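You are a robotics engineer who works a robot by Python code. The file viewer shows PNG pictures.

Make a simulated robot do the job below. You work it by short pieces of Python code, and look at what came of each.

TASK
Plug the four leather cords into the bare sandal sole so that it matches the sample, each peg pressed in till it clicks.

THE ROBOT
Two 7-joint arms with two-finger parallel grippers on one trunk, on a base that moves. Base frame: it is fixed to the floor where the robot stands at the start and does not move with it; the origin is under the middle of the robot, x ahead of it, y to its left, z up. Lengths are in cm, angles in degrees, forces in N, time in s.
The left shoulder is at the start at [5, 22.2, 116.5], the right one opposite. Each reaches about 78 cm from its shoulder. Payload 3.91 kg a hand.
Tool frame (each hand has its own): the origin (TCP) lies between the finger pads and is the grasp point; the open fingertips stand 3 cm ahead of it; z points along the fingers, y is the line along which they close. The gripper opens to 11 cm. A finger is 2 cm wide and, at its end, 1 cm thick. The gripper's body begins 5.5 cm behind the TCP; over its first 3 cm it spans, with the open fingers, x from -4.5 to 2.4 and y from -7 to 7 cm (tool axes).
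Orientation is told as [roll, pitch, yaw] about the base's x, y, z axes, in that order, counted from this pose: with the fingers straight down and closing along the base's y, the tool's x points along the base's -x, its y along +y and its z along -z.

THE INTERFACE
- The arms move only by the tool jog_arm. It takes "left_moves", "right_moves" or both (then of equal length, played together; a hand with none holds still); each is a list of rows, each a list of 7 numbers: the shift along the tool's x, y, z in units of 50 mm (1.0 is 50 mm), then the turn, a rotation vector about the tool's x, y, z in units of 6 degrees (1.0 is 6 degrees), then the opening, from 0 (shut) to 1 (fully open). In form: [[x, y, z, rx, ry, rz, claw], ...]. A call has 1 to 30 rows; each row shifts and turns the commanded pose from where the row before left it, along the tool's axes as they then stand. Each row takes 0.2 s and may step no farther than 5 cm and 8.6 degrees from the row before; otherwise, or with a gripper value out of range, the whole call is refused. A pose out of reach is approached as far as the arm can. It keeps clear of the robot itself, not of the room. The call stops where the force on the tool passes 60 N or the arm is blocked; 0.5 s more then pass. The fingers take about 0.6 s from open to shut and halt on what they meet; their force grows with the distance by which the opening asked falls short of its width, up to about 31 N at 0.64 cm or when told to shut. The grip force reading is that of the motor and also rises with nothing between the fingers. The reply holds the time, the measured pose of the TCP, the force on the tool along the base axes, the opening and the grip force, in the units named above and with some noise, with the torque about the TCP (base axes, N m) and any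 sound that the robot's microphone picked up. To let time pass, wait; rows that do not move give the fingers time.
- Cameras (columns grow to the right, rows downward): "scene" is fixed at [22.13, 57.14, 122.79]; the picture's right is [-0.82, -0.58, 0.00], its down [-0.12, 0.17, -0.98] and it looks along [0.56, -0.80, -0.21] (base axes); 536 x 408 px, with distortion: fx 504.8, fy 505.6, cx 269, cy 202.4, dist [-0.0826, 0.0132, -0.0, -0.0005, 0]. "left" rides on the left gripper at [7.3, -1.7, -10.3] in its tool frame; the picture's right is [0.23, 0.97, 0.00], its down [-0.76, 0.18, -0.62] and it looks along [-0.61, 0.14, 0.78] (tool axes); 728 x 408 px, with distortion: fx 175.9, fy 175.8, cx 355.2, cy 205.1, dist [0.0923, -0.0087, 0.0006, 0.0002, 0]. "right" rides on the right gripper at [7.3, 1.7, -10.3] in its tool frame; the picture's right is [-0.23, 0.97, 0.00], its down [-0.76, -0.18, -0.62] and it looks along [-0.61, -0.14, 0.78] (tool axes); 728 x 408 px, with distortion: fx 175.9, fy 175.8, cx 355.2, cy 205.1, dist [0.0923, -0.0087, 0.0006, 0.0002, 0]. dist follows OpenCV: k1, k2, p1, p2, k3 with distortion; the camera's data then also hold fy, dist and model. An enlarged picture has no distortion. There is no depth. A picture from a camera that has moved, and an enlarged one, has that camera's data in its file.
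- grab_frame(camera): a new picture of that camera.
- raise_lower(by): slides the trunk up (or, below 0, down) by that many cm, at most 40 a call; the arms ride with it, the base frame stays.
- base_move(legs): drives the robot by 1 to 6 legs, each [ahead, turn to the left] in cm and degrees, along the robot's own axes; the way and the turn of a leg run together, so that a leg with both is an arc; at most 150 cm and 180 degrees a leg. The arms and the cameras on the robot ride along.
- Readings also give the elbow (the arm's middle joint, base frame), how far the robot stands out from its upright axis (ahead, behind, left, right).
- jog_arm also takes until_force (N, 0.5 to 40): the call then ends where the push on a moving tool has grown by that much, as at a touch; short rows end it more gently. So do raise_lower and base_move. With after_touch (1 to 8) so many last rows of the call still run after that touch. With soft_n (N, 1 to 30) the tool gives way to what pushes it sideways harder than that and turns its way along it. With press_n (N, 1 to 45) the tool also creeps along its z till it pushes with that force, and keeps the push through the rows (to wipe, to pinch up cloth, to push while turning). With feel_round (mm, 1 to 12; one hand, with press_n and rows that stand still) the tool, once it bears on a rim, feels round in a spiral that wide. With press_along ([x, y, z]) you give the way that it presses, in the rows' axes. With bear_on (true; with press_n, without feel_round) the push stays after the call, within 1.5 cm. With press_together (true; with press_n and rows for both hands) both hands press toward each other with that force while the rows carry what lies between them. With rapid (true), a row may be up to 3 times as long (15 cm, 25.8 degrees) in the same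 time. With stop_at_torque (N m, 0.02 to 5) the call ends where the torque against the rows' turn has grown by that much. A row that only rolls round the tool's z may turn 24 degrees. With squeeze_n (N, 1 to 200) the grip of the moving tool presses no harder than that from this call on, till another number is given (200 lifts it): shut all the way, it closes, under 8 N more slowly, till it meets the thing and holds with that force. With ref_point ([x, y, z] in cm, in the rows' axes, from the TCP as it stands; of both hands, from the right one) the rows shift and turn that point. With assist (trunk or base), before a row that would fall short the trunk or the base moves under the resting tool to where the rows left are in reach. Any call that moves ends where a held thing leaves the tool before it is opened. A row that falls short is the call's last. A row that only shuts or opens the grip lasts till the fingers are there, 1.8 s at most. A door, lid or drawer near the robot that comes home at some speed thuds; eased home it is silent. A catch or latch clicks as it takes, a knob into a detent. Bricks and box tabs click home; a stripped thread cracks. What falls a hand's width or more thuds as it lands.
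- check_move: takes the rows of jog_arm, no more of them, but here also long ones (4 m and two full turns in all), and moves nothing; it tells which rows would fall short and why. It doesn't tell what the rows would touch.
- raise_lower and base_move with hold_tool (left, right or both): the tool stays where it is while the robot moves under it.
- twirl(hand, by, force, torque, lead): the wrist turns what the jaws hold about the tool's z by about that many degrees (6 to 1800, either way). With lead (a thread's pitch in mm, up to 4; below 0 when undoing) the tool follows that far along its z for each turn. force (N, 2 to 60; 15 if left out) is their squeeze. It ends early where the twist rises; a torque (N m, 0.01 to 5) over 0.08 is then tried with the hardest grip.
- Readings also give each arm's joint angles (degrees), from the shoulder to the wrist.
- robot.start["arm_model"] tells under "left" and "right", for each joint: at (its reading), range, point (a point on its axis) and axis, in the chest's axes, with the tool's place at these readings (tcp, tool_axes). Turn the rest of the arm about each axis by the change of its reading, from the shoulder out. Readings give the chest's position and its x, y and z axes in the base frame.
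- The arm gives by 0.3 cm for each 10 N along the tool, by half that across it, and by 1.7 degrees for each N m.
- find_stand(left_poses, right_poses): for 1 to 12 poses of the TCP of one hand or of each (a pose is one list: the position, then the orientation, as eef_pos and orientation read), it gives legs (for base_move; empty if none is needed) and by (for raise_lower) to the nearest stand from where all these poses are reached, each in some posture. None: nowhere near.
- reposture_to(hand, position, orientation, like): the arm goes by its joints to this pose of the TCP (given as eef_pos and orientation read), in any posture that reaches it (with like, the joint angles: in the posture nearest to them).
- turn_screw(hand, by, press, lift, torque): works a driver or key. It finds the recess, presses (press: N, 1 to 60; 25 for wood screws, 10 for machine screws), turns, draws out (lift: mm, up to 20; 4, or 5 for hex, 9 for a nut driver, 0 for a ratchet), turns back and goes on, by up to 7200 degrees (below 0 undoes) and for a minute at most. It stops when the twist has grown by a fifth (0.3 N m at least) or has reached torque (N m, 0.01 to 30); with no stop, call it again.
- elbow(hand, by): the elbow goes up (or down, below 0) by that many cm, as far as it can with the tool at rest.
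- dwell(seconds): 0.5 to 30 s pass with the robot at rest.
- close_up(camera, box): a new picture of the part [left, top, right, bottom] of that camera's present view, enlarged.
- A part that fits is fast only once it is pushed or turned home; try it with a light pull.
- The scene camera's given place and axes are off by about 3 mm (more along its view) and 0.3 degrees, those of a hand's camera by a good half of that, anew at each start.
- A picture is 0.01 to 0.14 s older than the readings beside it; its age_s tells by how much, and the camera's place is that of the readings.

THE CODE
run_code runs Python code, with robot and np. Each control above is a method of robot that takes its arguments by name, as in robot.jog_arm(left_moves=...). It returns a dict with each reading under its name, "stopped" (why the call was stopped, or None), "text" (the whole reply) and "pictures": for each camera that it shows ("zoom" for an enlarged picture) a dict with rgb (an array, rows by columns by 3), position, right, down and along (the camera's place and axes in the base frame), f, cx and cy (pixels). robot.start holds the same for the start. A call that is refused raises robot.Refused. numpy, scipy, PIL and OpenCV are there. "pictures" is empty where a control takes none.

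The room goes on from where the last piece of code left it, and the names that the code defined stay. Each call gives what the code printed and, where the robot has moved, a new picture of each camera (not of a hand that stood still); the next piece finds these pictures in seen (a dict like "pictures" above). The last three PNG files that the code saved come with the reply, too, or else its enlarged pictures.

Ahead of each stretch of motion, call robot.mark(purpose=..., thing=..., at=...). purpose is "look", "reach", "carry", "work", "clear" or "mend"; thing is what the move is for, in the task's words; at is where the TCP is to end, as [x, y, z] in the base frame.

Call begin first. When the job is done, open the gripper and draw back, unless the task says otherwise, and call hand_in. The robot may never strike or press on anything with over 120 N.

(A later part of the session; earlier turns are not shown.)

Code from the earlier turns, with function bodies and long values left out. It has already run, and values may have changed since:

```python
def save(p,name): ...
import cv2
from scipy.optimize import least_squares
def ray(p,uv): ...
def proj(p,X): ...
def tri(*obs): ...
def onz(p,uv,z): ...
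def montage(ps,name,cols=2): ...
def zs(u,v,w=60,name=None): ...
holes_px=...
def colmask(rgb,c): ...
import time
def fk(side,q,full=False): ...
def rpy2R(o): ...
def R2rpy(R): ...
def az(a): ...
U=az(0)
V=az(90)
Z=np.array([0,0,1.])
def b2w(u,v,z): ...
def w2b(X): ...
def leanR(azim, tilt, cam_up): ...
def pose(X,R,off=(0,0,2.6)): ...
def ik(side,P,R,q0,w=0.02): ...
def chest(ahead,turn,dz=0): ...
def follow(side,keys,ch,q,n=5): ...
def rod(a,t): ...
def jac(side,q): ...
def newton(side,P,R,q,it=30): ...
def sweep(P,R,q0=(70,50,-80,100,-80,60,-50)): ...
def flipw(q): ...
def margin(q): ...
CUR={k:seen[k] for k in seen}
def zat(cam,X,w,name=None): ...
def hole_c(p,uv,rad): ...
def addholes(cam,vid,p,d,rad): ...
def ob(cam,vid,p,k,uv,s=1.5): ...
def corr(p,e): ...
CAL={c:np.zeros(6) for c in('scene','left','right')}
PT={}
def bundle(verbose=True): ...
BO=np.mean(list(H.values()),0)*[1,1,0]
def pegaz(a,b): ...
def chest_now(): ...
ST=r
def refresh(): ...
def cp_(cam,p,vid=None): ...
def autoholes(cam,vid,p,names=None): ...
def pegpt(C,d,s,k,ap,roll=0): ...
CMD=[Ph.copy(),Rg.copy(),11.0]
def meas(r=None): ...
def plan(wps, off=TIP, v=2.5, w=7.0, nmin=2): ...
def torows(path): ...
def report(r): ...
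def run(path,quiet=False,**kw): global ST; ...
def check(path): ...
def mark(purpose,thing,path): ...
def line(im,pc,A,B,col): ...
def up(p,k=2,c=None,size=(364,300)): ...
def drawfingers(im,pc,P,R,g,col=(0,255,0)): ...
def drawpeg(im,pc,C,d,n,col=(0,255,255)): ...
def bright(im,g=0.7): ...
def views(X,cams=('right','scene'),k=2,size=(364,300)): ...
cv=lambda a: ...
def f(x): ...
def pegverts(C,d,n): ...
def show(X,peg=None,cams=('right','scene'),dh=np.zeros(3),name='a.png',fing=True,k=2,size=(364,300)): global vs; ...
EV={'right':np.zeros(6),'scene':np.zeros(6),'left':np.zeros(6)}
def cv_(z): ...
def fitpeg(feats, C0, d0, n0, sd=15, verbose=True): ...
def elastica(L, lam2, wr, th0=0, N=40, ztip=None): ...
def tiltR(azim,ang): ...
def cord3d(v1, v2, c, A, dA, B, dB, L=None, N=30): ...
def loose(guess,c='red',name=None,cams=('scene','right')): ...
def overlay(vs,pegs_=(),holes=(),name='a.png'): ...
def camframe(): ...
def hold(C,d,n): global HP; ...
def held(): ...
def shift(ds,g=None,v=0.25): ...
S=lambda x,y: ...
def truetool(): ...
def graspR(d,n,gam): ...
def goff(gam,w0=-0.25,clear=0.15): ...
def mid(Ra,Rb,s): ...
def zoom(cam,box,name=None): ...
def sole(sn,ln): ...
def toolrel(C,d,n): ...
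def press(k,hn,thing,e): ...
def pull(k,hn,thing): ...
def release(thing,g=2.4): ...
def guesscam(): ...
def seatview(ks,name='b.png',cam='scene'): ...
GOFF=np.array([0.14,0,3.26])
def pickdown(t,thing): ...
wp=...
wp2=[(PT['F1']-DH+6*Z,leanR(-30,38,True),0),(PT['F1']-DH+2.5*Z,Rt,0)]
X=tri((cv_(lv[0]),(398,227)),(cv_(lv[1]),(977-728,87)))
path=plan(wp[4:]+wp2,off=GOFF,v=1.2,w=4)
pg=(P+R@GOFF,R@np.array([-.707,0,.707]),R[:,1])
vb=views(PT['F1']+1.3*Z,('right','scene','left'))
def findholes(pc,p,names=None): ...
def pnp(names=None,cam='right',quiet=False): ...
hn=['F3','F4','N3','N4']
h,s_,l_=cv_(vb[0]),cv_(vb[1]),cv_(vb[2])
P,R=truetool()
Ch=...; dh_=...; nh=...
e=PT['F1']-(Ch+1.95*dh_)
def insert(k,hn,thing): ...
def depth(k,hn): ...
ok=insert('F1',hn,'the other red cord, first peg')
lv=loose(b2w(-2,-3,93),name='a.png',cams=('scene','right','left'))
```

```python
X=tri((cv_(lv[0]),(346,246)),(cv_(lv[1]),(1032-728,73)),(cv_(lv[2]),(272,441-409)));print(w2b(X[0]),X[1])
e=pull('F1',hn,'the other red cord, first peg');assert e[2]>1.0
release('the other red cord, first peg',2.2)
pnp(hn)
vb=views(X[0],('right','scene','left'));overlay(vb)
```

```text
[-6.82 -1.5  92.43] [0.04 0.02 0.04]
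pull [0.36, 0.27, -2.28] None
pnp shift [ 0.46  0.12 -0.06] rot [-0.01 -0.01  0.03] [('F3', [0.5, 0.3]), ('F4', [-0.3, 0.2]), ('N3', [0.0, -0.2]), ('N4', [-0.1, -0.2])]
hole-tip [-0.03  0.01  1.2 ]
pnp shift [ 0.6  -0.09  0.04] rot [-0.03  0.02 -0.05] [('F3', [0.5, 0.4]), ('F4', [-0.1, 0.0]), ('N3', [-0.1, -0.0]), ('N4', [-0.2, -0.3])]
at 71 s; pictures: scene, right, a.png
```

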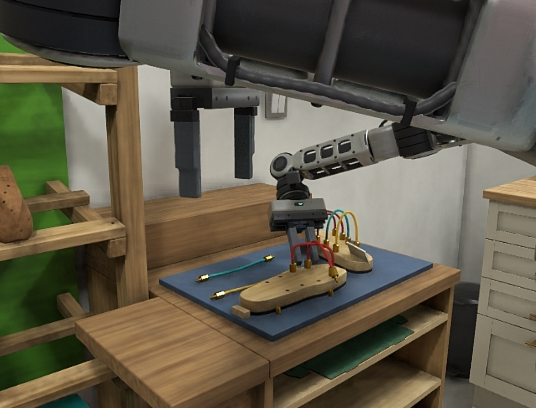

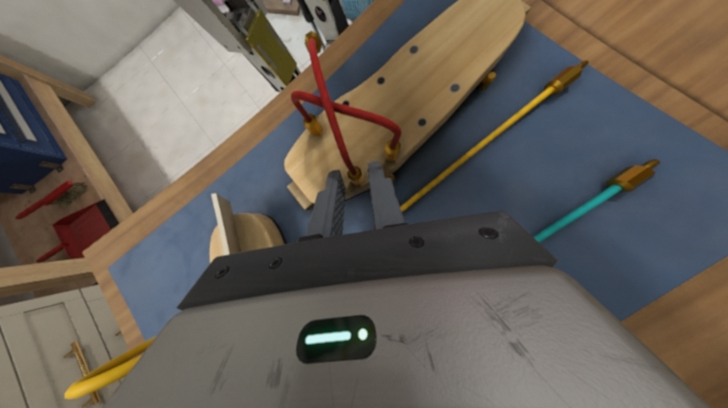

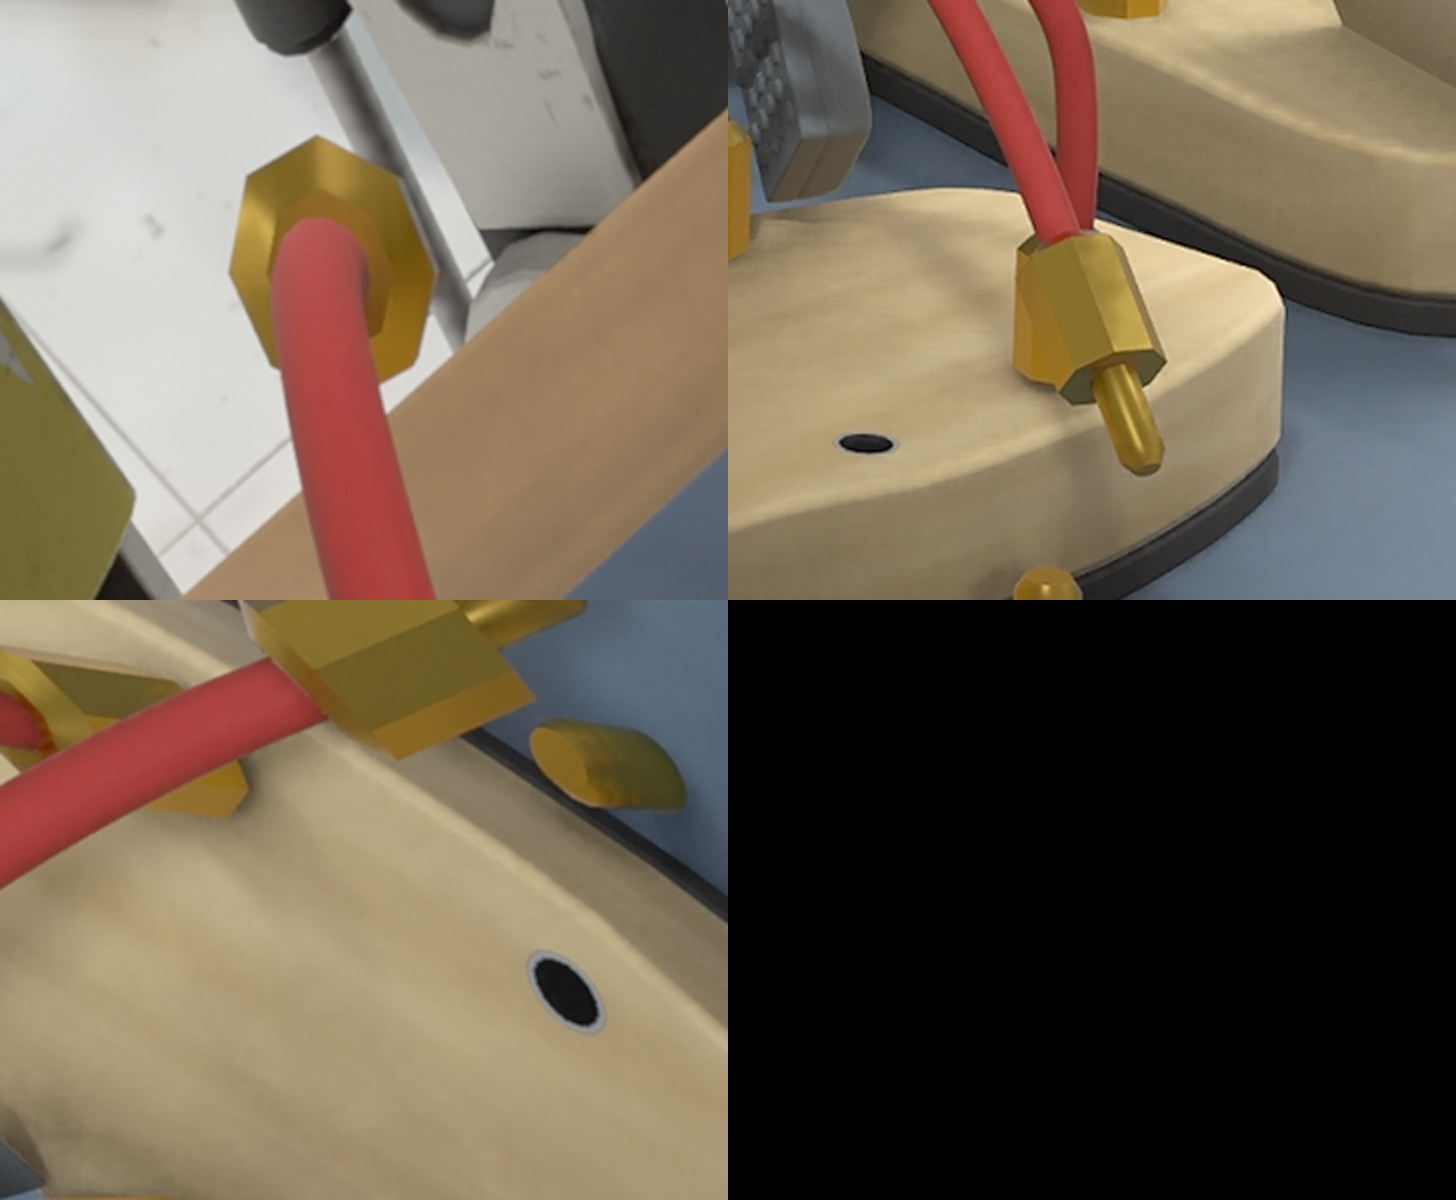

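```python
h,s_,l_=cv_(vb[0]),cv_(vb[1]),cv_(vb[2]);Lf=lambda x,y:(x,y-600)
Cl,dl,nl=fitpeg([(h,'r',p) for p in((317,135),(399,179),(435,276),(412,367),(229,271),(249,176))]+[(s_,'f',S(*p)) for p in((1115,352),(1151,347),(1167,361),(1078,369),(1058,391),(1072,404))]+[(s_,'r',S(1073,240)),(s_,'r',S(1108,235)),(s_,1.95,S(1146,468)),(l_,'r',Lf(315,669)),(l_,'r',Lf(370,731)),(l_,'r',Lf(400,759)),(l_,'f',Lf(536,700)),(l_,'f',Lf(511,671)),(l_,'f',Lf(460,610))],X[0],az(157)*.7-Z*.7,az(67))
def bestflat(d,n,want):
    c=[rod(d,np.radians(45*i))@n for i in range(8)];return max(c,key=lambda a:a@want)
nl=bestflat(dl,nl,az(75));print(w2b(BO+nl))
R2=graspR(dl,nl,44);G2=np.array([0.05,0,3.12]);print(w2b(BO+R2.T))
DH=0.3*U+0.12*V-0.13*Z
t0=CMD[0]+CMD[1]@G2
path=plan([(t0-2.8*CMD[1][:,2]+0.5*Z,mid(CMD[1],R2,.1),2.2),(b2w(5.3,-6.5,97.5),mid(CMD[1],R2,.45),2.6),(b2w(0,-4.5,99),mid(CMD[1],R2,.7),2.8),(b2w(-4.5,-2.5,98.5),mid(CMD[1],R2,.9),2.8),(Cl-DH-3.3*R2[:,2],R2,2.8)],off=G2,v=1.8)
check(path)
```

```text
peg centre [-6.82 -1.48 92.22] tip [-8.18 -0.87 90.98] dir [-0.7   0.31 -0.64] azim 155.8 from vertical 50.2 roll -4.5 res [ 2.  1. -2.  0. -0. -0.  1. -0.  1.  0.  0. -1. -2. -1.  0.  1. -1.  1. -4.  0. -1.  1.  1.  1. -3. -2.  0. -0.  0.  1. -1.  0.  1. -1. -5. -1. -1.
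 -1.  2. -1. -0. -1.]
[0.36 0.93 0.06]
[[-0.93  0.35  0.11]
 [ 0.36  0.93  0.06]
 [-0.08  0.09 -0.99]]
every row is in reach
at 71 s; pictures: scene
```

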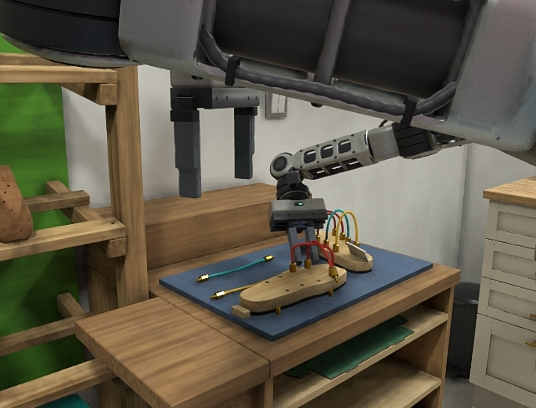

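```python
mark('reach','the other red cord, second peg',path);r=run(path)
sole(['F3','F4','N2','N3','N4'],['F3','F4','N3','N4'])
pnp(['N2','N3','N4'])
vb=views(Cl,('right','scene'));overlay(vb,[(Cl,dl,nl)])
t=toolrel(Cl,dl,nl)
```

```text
t: 73.8 | right_ft_force: [0.7, -0.6, 0.8] | right_moment: [-0.01, -0.04, 0.01] | right_gripper_width: 2.78 | right_grasp_force: 0.0 | right_joint angles: [83.8, 71.8, -93.7, 120.1, 89.4, -78.7, 92.7] | right joints allow a turn about the tool's z of: [80.0, -260.0]
tip(bench) [-6.83 -1.63 95.61] off cmd [ 0.04  0.31 -0.13] [ 0.03 -0.13  0.27] chest z 122.62 stopped None
sole moved [ 0.2  -0.13 -0.31] [('lF3', [0.1, 0.1]), ('lF4', [-0.1, -0.0]), ('lN3', [0.0, -0.1]), ('lN4', [0.0, 0.1])]
pnp shift [ 0.3  0.1 -0. ] rot [-0.05  0.02  0.04] [('N2', [-0.1, -0.0]), ('N3', [0.0, 0.0]), ('N4', [0.1, 0.0])]
peg in tool [ 0.14 -0.08  6.26] dir [0.69 0.   0.72] flat [-0.  1.  0.] | true-cmd [ 0.39  0.18 -0.29] [ 0.06 -0.08  0.17]
at 74 s; pictures: scene, right, a.png
```

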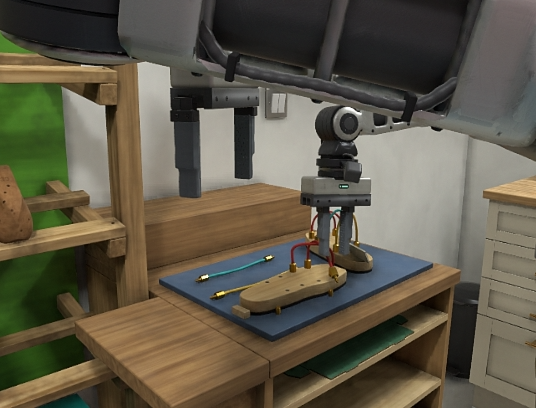

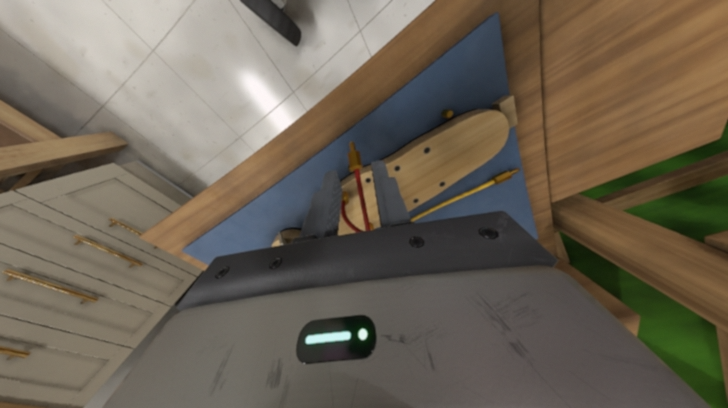

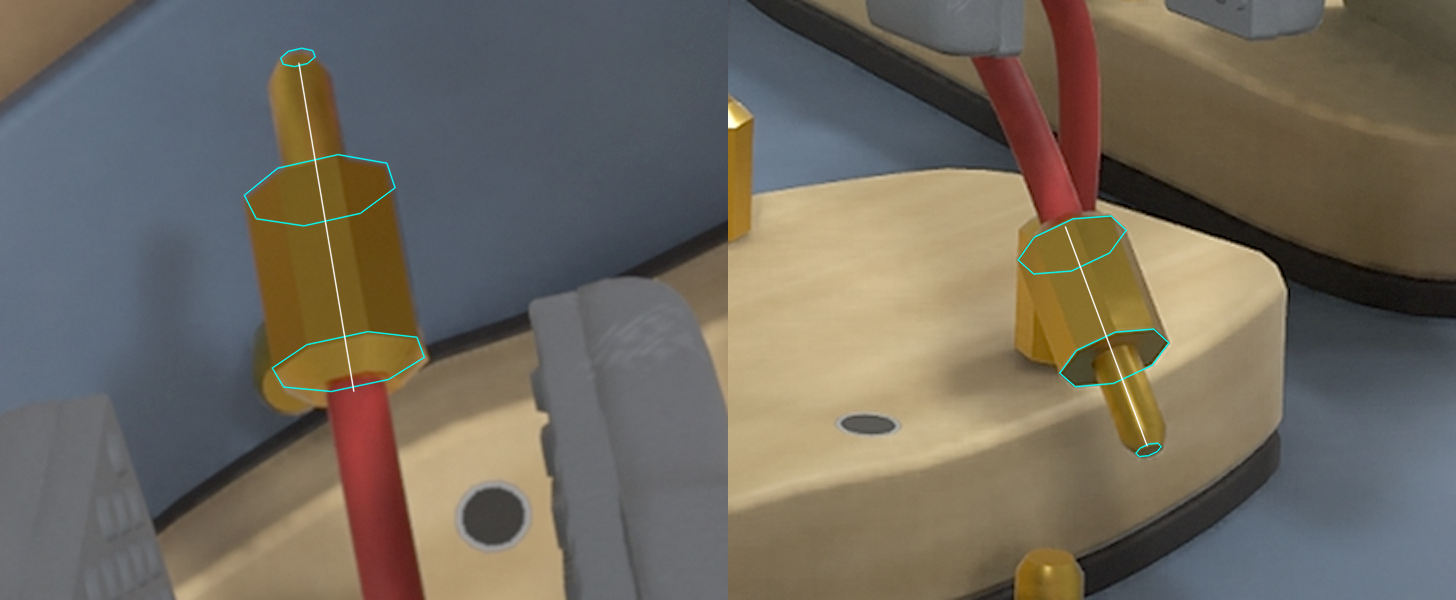

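```python
def findholes(pc,p,names=None):
    Hh,W=p['rgb'].shape[:2];out=[];g=p['rgb'].astype(float)
    for k in (names or holes_px):
        if (PT[k]-pc['position'])@pc['along']<=0: continue
        uv=proj(pc,PT[k]);ring=np.array([proj(pc,PT[k]+0.285*az(a)) for a in range(0,360,15)]);area=cv2.contourArea(ring.astype(np.float32))
        rad=np.abs(ring-uv).max()*1.75+4
        if not(rad*.7<uv[0]<W-rad*.7 and rad*.7<uv[1]<Hh-rad*.7):continue
        c=None
        for kk in (1.4,2.0,2.6):
            c=hole_c(p,uv,rad*kk)
            if c is not None: c=hole_c(p,c,rad*0.85)
            if c is not None: break
        if c is None: continue
        r_=int(rad*.85);u,v=int(c[0]),int(c[1]);s=g[max(0,v-r_):v+r_+1,max(0,u-r_):u+r_+1,0];a=(s<(np.median(s)+np.percentile(s,1))/2).sum()
        if 0.75<a/area<1.7: out.append((p,k,c))
    return out
def takeloose(t,thing):
    e=CMD[1]@(t-G2)
    path=plan([(CMD[0]+e-1.5*CMD[1][:,2],CMD[1],2.3),(CMD[0]+e,CMD[1],2.3)],off=np.zeros(3),v=0.5)
    mark('reach',thing,path);r=run(path,until_force=5.0,quiet=True);assert not r['stopped'],r['stopped']
    r=run([(CMD[0],CMD[1],1.6),(CMD[0],CMD[1],0)]);assert 1.0<r['right_gripper_width']<1.17
takeloose(t,'the other red cord, second peg')
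Rt=leanR(160,45,False);DH=0.22*U+0.05*V-0.15*Z
t0=CMD[0]+CMD[1]@G2
path=plan([(t0+1.9*U+0.5*Z,mid(CMD[1],Rt,.55),0),(PT['N2']-DH+2.5*Z,Rt,0)],off=G2,v=0.9)
check(path);mark('carry','the other red cord, second peg',path);r=run(path)
sole(['F3','F4','N3','N4'],['F3','F4','N3','N4'])
hn=['N3','N4','F3','F4'];pnp(['N2']+hn)
P,R=truetool();pg=(P+R@G2,R@np.array([.707,0,.707]),R[:,1])
vb=views(PT['N2']+1.3*Z,('right','scene','left'));overlay(vb,[pg],['N2'])
```

```text
t: 76.7 | right_ft_force: [0.7, -0.5, -0.3] | right_mean force: [0.1, -0.1, -0.1] | right_moment: [0.02, 0.0, 0.0] | right_gripper_width: 1.06 | right_grasp_force: 31.2 | right_joint angles: [79.8, 71.0, -95.5, 119.4, 85.6, -74.6, 93.2] | right joints allow a turn about the tool's z of: [70.0, -260.0]
tip(bench) [-7.23 -1.63 92.52] off cmd [-0.06  0.07 -0.1 ] [ 0.09 -0.04  0.17] chest z 122.62 stopped None
every row is in reach
t: 79.0 | right_ft_force: [0.5, 0.1, -0.6] | right_moment: [0.0, -0.01, 0.0] | right_gripper_width: 1.06 | right_grasp_force: 31.2 | right_joint angles: [75.7, 53.3, -110.6, 132.5, 26.7, -103.0, 130.4] | right joints allow a turn about the tool's z of: [130.0, -320.0]
tip(bench) [-3.39 -1.93 92.44] off cmd [-0.04  0.07  0.13] [-0.11 -0.05  0.03] chest z 122.62 stopped None
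sole moved [ 0.19 -0.14 -0.3 ] [('sN3', [0.2, 0.0]), ('sN4', [-0.3, -0.2]), ('lF3', [0.3, 0.1]), ('lF4', [-0.1, -0.1]), ('lN3', [-0.1, -0.2]), ('lN4', [0.0, 0.0])]
pnp shift [ 0.25 -0.08 -0.05] rot [-0.01 -0.1   0.06] [('N2', [-0.0, -0.2]), ('N3', [-0.1, 0.0]), ('N4', [0.0, 0.2])]
at 79 s; pictures: scene, right, a.png
```

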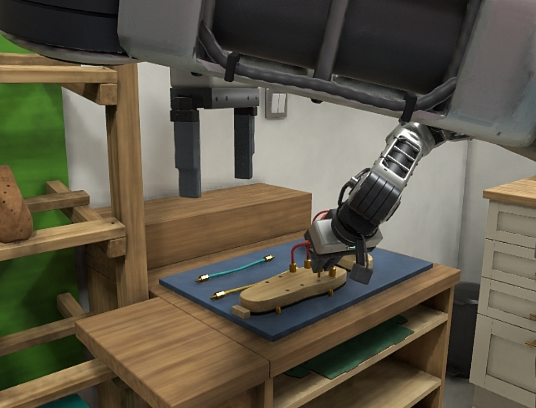

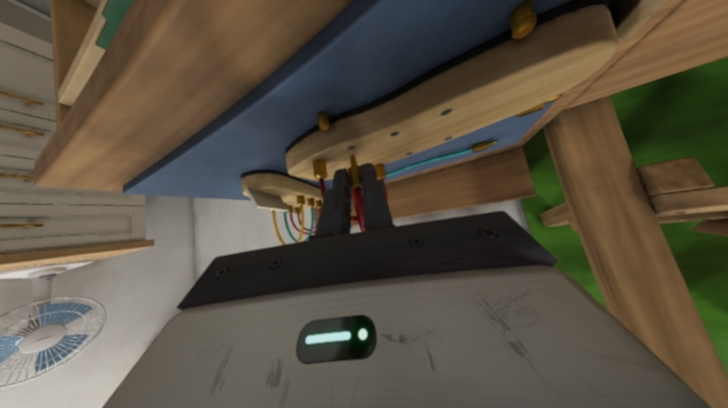

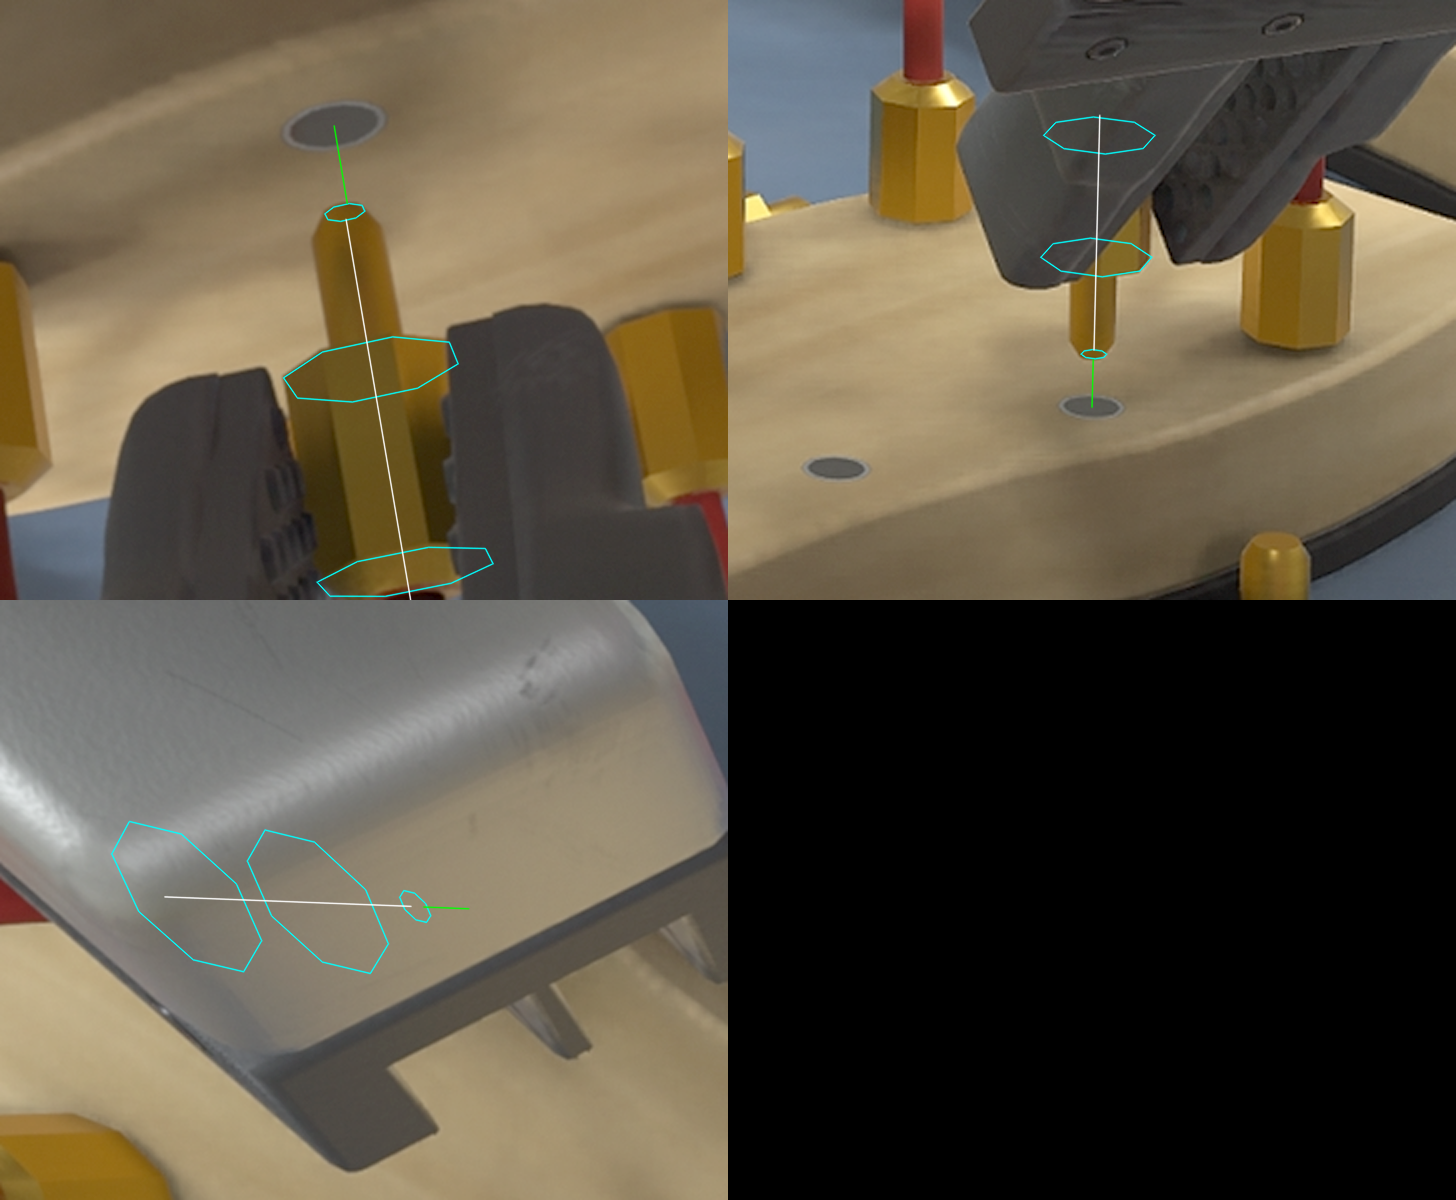

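```python
hold(*pg);print('hole-tip',w2b(BO+PT['N2']-pg[0]-1.95*pg[1]))
hn=['N3','N4'];ok=insert('N2',hn,'the other red cord, second peg');print(ok)
vb=views(PT['N2']+.7*Z,('right','scene'));overlay(vb)
```

```text
hole-tip [-0.03  0.05 -0.64]
t: 82.5 | right_ft_force: [-2.6, -2.5, 14.4] | right_moment: [-0.18, -0.14, -0.04] | right_gripper_width: 1.06 | right_grasp_force: 30.9 | right_joint angles: [73.8, 51.4, -113.0, 129.8, 23.9, -101.9, 132.7] | right joints allow a turn about the tool's z of: [130.0, -320.0] | heard: snap
tip(bench) [-3.42 -1.96 90.5 ] off cmd [-0.08  0.01  0.51] [-0.36 -0.72 -0.03] chest z 122.69 stopped None
pnp shift [ 0.18  0.12 -0.04] rot [-0.01  0.   -0.  ] [('N3', [-0.1, 0.0]), ('N4', [0.1, -0.0])]
hole-tip [ 0.03 -0.03  1.2 ]
True
at 83 s; pictures: scene, right, a.png
```

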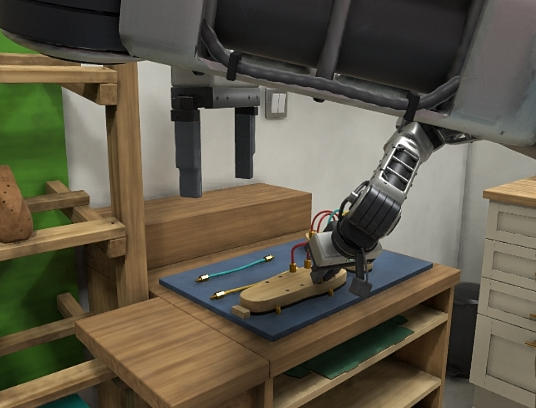

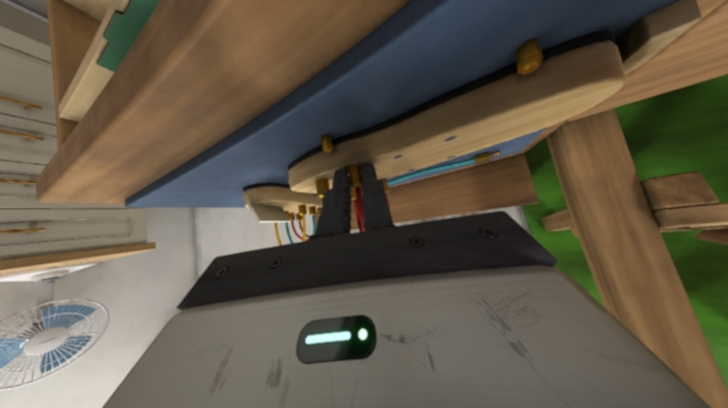

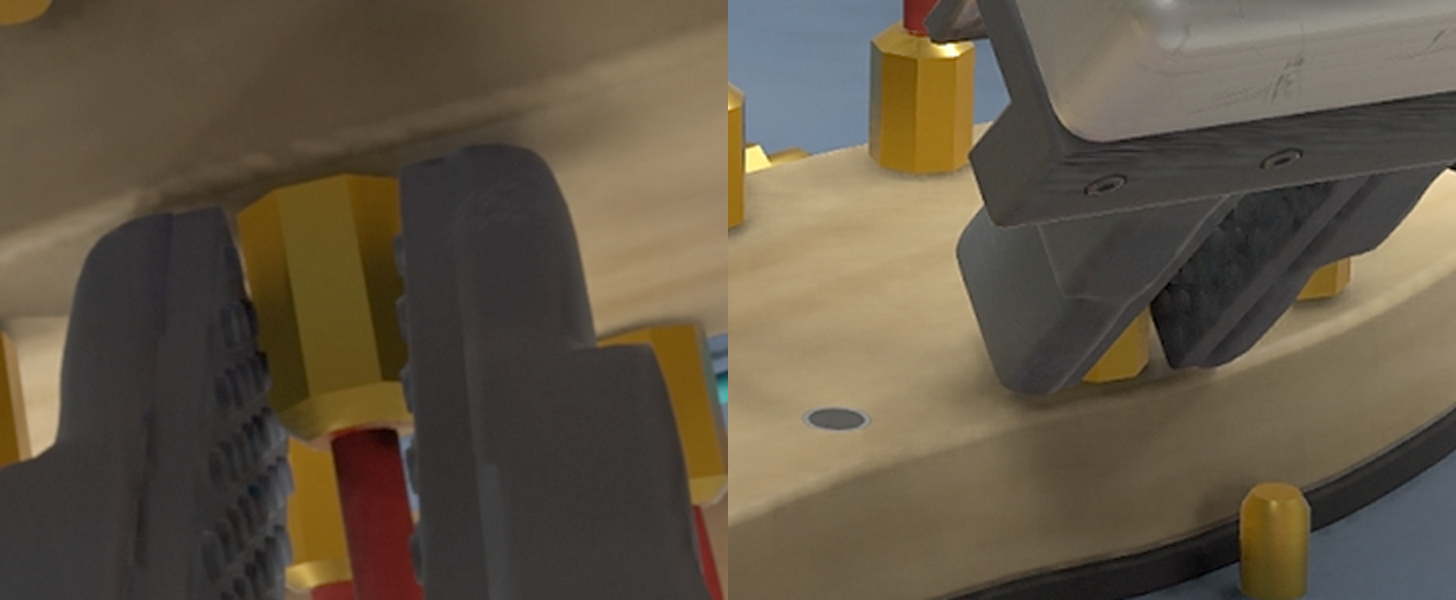

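```python
e=pull('N2',hn,'the other red cord, second peg');assert e[2]>1.0
release('the other red cord, second peg',2.2)
a2=pegaz('tealL','tealR');Rg=leanR(a2+180,45,False);Cp=PT['tealL'];DH=0.25*U+0.1*V-0.2*Z;print(a2,w2b(Cp))
t0=CMD[0]+CMD[1]@GOFF
Ra=leanR(163,32,False)
path=plan([(t0+2.5*az(160)+1.3*Z,Ra,2.2),(b2w(-3.5,4.5,96.5),mid(Ra,Rg,.15),2.6),(b2w(6,8.5,98),mid(Ra,Rg,.6),2.6),(Cp-DH+7*Z-1.3*V-1.5*U,mid(Ra,Rg,.97),2.6),(Cp-DH+2.2*Z-0.7*V,Rg,2.6)],off=GOFF,v=2.0)
def safe(path):
    st=max(1,int(np.ceil(len(path)/30)));c=robot.check_move(right_moves=torows(path[::-1][::st][::-1]))['text'];assert c.startswith('every'),c
safe(path);mark('reach','the teal cord, left peg',path);r=run(path)
sole(['F3','F4','N3','N4'],['F3','F4','N3','N4'])
guesscam()
vb=views(Cp,('right','scene','left'))+[zat('scene',b2w(0,-3,92),100)];overlay(vb,[(Cp,az(a2),U)])
```

```text
pull [0.34, 0.48, -0.26] None
pnp shift [ 0.32  0.09 -0.15] rot [ 0.02 -0.02  0.02] [('N3', [0.1, -0.2]), ('N4', [-0.1, 0.1])]
hole-tip [ 0.07 -0.03  1.19]
90.60697543929356 [16.17  9.37 87.51]
t: 89.4 | right_ft_force: [0.1, 0.1, 0.1] | right_moment: [0.0, -0.02, 0.02] | right_gripper_width: 2.46 | right_grasp_force: 0.0 | right_joint angles: [69.9, 43.0, -87.8, 46.2, 135.7, -58.2, -84.9] | right joints allow a turn about the tool's z of: [260.0, -90.0]
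tip(bench) [15.66  8.29 90.3 ] off cmd [-0.3  -0.16  0.09] [ 0.39 -0.07 -0.11] chest z 122.75 stopped None
sole moved [ 0.2  -0.14 -0.28] [('sF3', [-0.1, 0.0]), ('sN3', [0.1, 0.0]), ('sN4', [-0.4, -0.3]), ('lF3', [0.2, 0.0]), ('lF4', [-0.0, -0.1]), ('lN3', [-0.0, -0.3]), ('lN4', [-0.1, -0.1])]
at 89 s; pictures: scene, right, a.png
```

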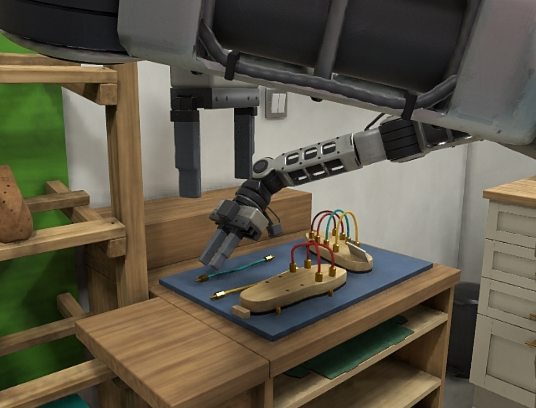

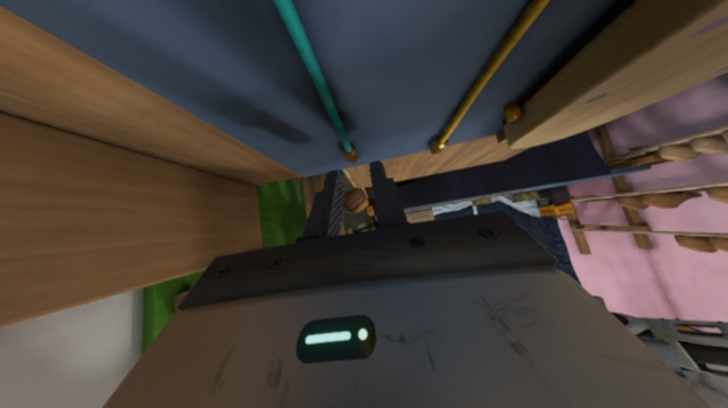

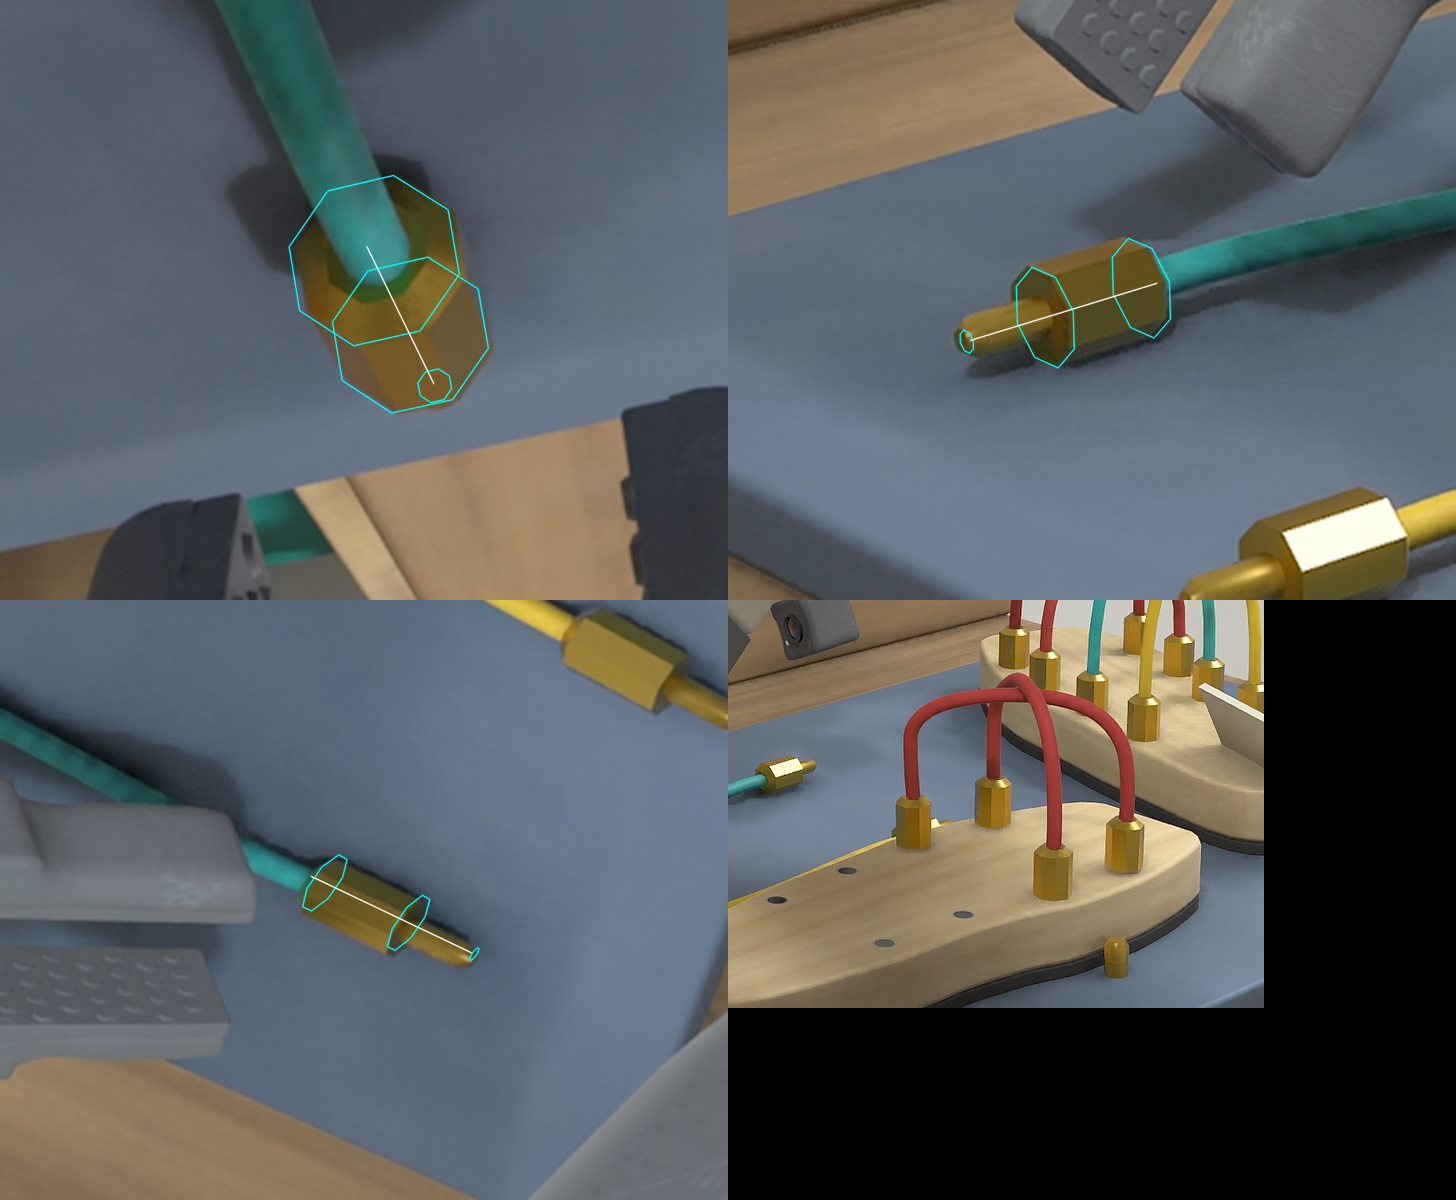

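```python
Cl=Cp+0.05*U;t=toolrel(Cp-0.03*U,az(a2),U)
r=pickdown(t,'the teal cord, left peg')
guesscam();vb=views(Cl,('right','scene','left'))
P,R=truetool();pg=(P+R@GOFF,R@np.array([-.707,0,.707]),R[:,1])
def overlay2(vs,pg,name='a.png'):
    ims=[];P,R=truetool()
    for z in vs:
        im=bright(z['rgb']);pc=cv_(z);drawpeg(im,pc,*pg);drawfingers(im,pc,P,R,ST['right_gripper_width']+0.16);ims.append(im)
    montage(ims,name)
overlay2(vb,pg)
```

```text
peg in tool [ 1.23 -0.23  5.45] dir [-0.7  -0.    0.71] flat [ 0.01 -1.   -0.01] | true-cmd [ 0.01  0.01 -0.09] [ 0.31 -0.    0.1 ]
t: 91.4 | right_ft_force: [-0.6, 0.3, 2.8] | right_moment: [0.05, -0.01, -0.01] | right_gripper_width: 2.46 | right_grasp_force: 0.0 | right_joint angles: [67.4, 37.9, -86.1, 38.4, 136.0, -59.0, -88.4] | right joints allow a turn about the tool's z of: [260.0, -80.0]
tip(bench) [16.09  9.19 87.98] off cmd [-0.07 -0.08  0.09] [ 0.38 -0.14 -0.18] chest z 122.75 stopped None
at 91 s; pictures: scene, right, a.png
```

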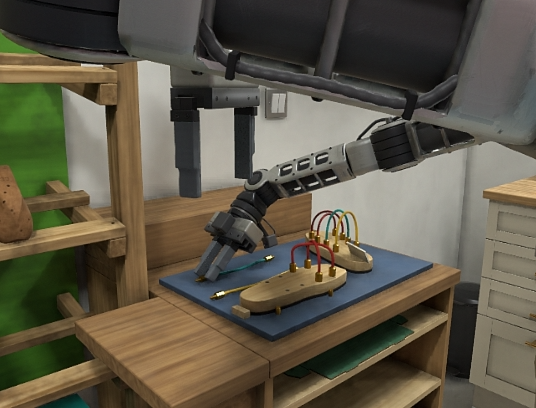

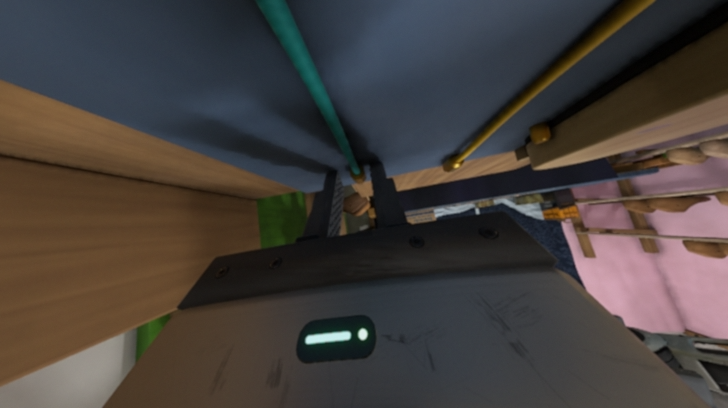

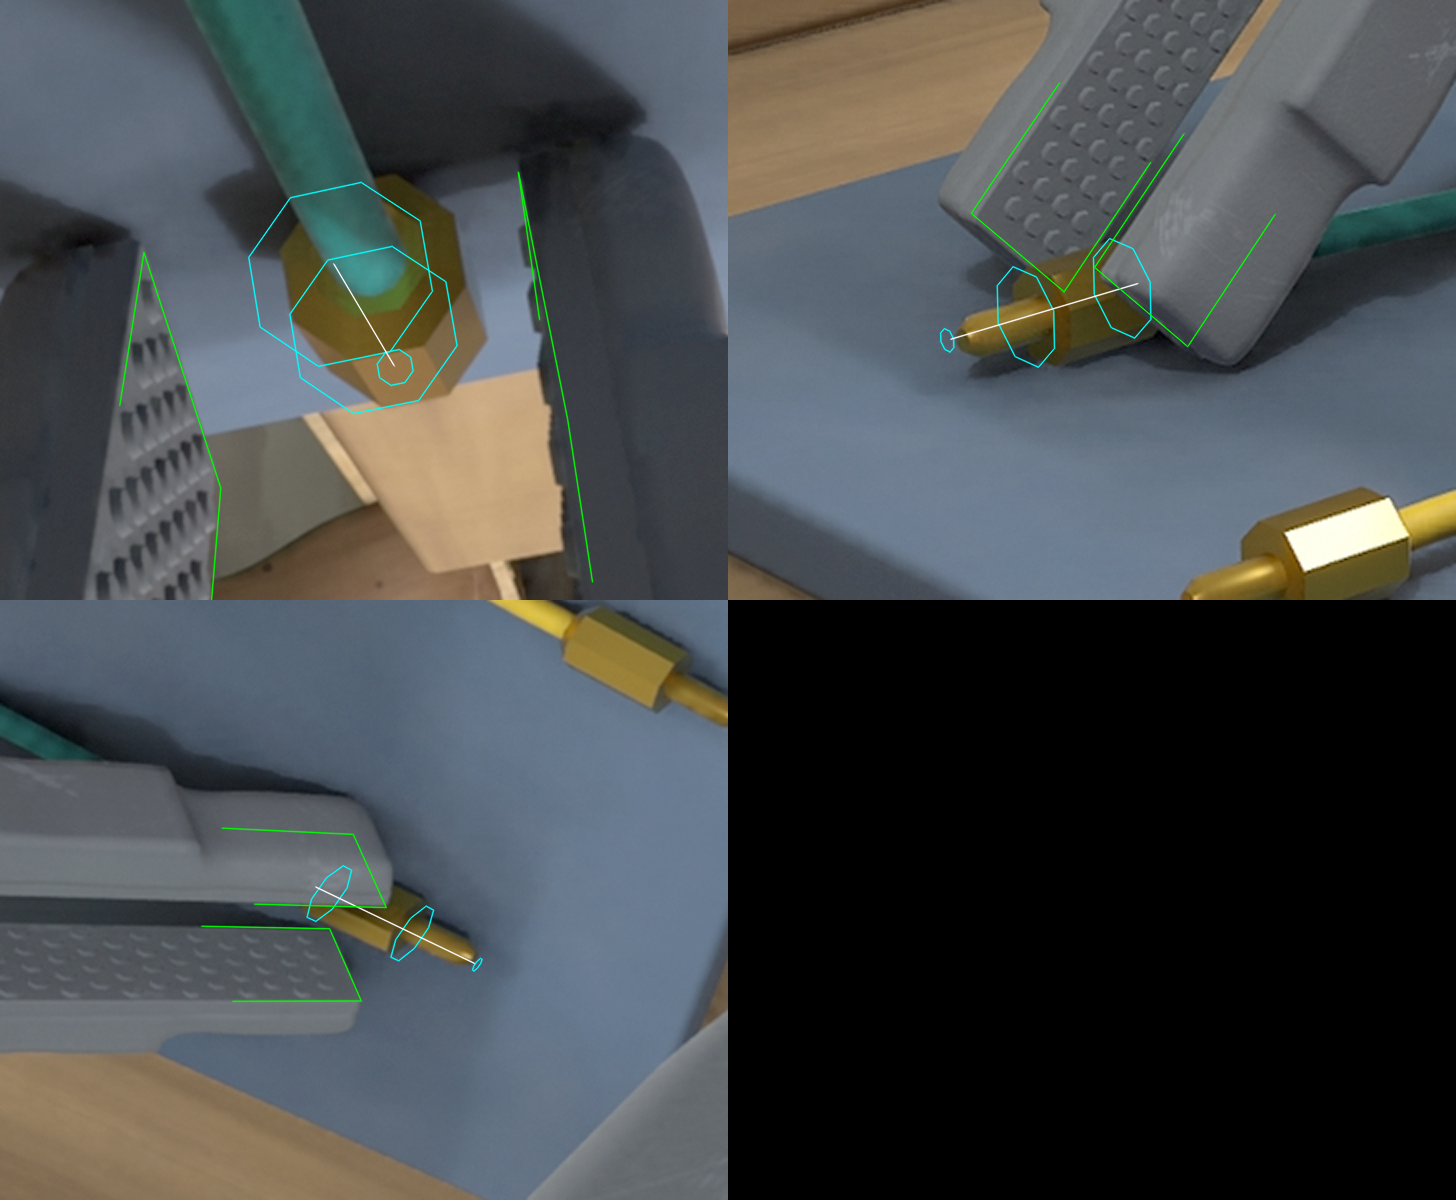

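```python
p1=CMD[0]-0.17*U-0.07*V+0.04*Z
path=[(p1,CMD[1],2.3),(p1,CMD[1],1.6),(p1,CMD[1],0)];mark('reach','the teal cord, left peg',path);r=run(path)
assert 1.0<r['right_gripper_width']<1.17
t0=CMD[0]+CMD[1]@GOFF;DH=0.35*U+0.1*V-0.25*Z
Rt=leanR(-3,45,True)
wp=[(t0+2.5*Z-0.4*V,leanR(a2,-40,True),0),(b2w(15,9,94.5),leanR(88,-12,True),0),(b2w(11.5,9,100),leanR(70,15,True),0),(b2w(6.5,8,101),leanR(30,24,True),0),(b2w(1.5,3.8,100.3),leanR(0,27,True),0)]
wp2=[(b2w(0.6,2.0,96.5),leanR(-3,37,True),0),(PT['F3']-DH+2.5*Z,Rt,0)]
check(plan(wp+wp2+[(PT['F3']-DH+0.2*Z,Rt,0)],off=GOFF,v=1.8,w=6))
path=plan(wp,off=GOFF,v=1.8,w=6.5);safe(path);print(len(path))
mark('carry','the teal cord, first peg',path);r=run(path)
time.sleep(1)
lv=loose(b2w(-3,2,94),name='b.png',cams=('scene','right','left'))
pnp(['F3','F4','N3','N4']);
```

```text
t: 92.5 | right_ft_force: [-1.3, 0.5, 2.6] | right_mean force: [-0.26, 0.5, 2.96] | right_moment: [0.07, 0.01, 0.03] | right_gripper_width: 1.07 | right_grasp_force: 31.2 | right_joint angles: [67.4, 38.6, -86.2, 40.0, 135.6, -58.4, -87.8] | right joints allow a turn about the tool's z of: [260.0, -80.0]
tip(bench) [15.81  9.31 87.98] off cmd [-0.13  0.14  0.05] [ 0.18 -0.11  0.02] chest z 122.75 stopped None
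every row is in reach
23
t: 97.7 | right_ft_force: [0.2, -0.4, -0.4] | right_moment: [0.0, 0.01, 0.0] | right_gripper_width: 1.07 | right_grasp_force: 31.0 | right_joint angles: [102.2, 39.2, -118.6, 68.8, 127.1, -93.1, 46.6] | right joints allow a turn about the tool's z of: [130.0, -220.0]
tip(bench) [  1.66   3.65 100.19] off cmd [-0.11 -0.13 -0.28] [0.04 0.2  0.1 ] chest z 122.69 stopped None
pnp shift [ 0.28  0.17 -0.08] rot [-0.03  0.04  0.02] [('N4', [0.0, 0.0])]
at 99 s; pictures: scene, right, b.png
```

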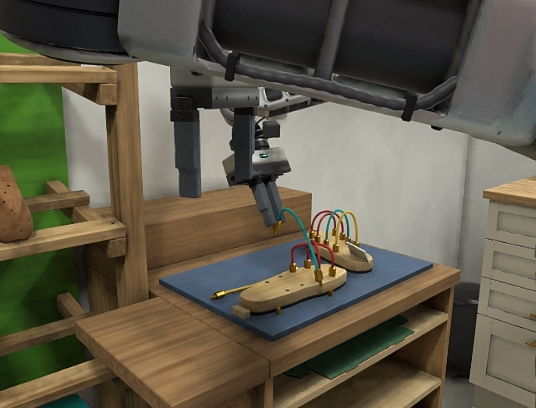

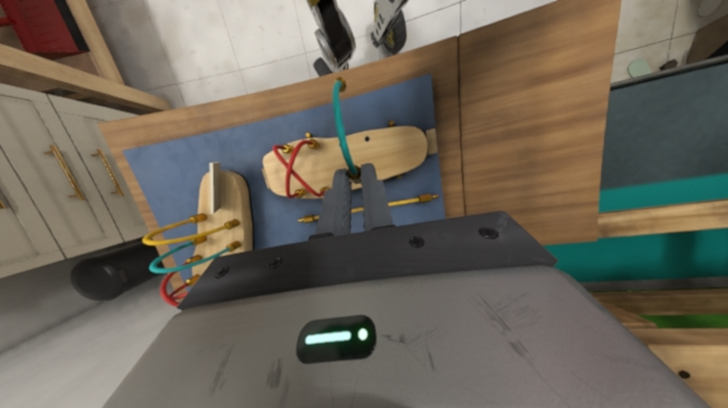

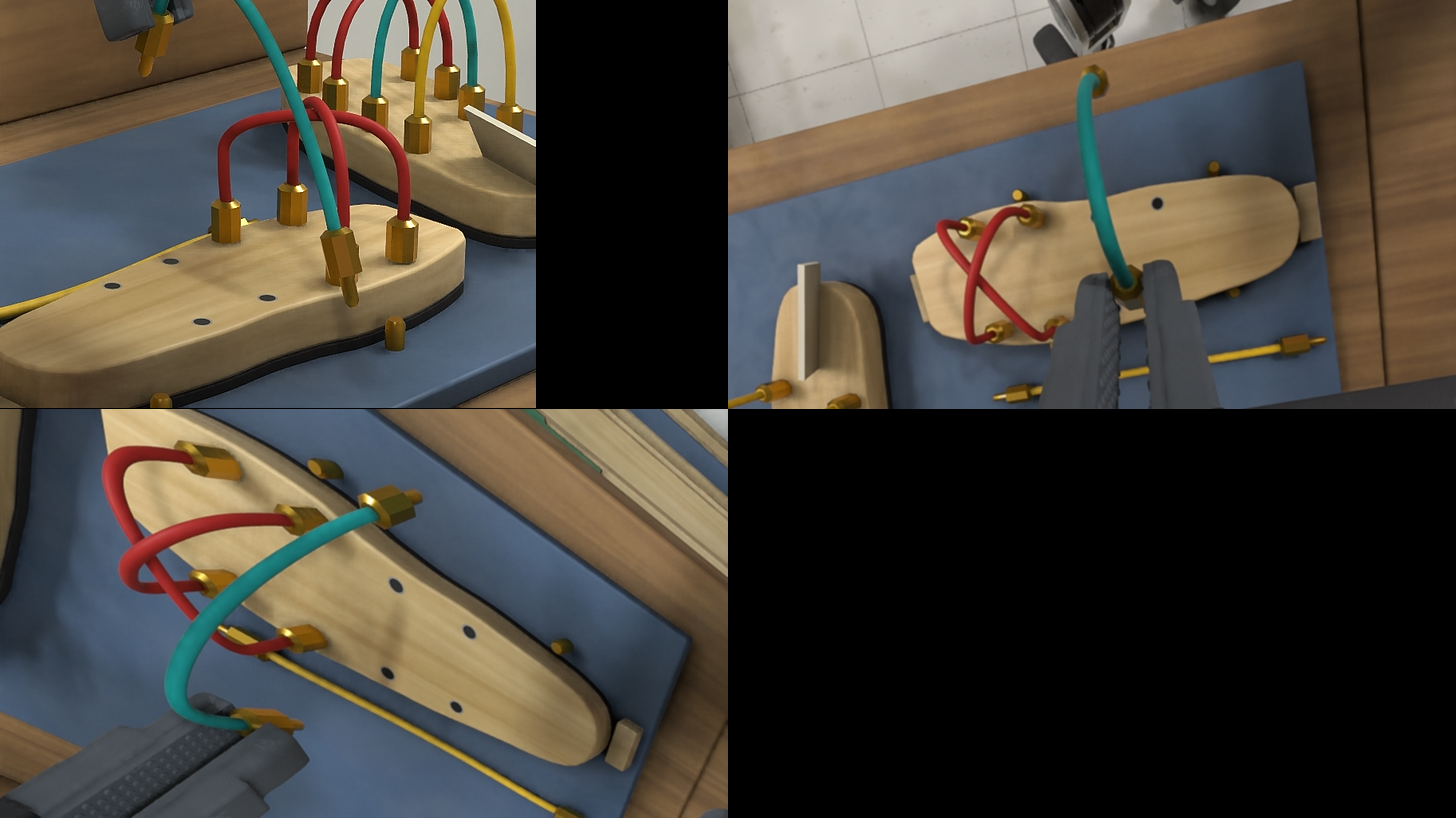

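```python
X=tri((cv_(lv[0]),(341,254)),(cv_(lv[2]),(390,506-409)));print(w2b(X[0]),X[1])
Rt=leanR(-7,45,True)
path=plan([(b2w(2.0,2.3,96.5),leanR(-6,37,True),0),(PT['F3']-DH+2.55*Z,Rt,0)],off=GOFF,v=1.1,w=4)
check(path+[(path[-1][0]-2.3*Z,Rt,0)]);safe(path)
mark('carry','the teal cord, first peg',path);r=run(path)
hn=['F4','N4','N3'];pnp(hn)
P,R=truetool();pg=(P+R@GOFF,R@np.array([-.707,0,.707]),R[:,1])
vb=views(PT['F3']+1.3*Z,('right','scene','left'))+[zat('scene',b2w(-2,0,92),110)];overlay(vb,[pg],['F3'])
```

```text
[-7.82  3.62 93.37] [0. 0.]
every row is in reach
t: 101.0 | right_ft_force: [-0.1, -0.2, -0.2] | right_moment: [-0.04, -0.01, 0.0] | right_gripper_width: 1.07 | right_grasp_force: 30.6 | right_joint angles: [80.8, 25.2, -117.7, 25.4, 136.8, -109.2, 28.0] | right joints allow a turn about the tool's z of: [150.0, -200.0]
tip(bench) [ 3.1   1.32 92.23] off cmd [ 0.02 -0.2  -0.19] [ 0.24 -0.18  0.12] chest z 122.65 stopped None
pnp shift [0.33 0.05 0.03] rot [ 0.02 -0.02  0.07] [('F4', [-0.2, 0.4]), ('N4', [0.2, -0.3])]
at 101 s; pictures: scene, right, a.png
```

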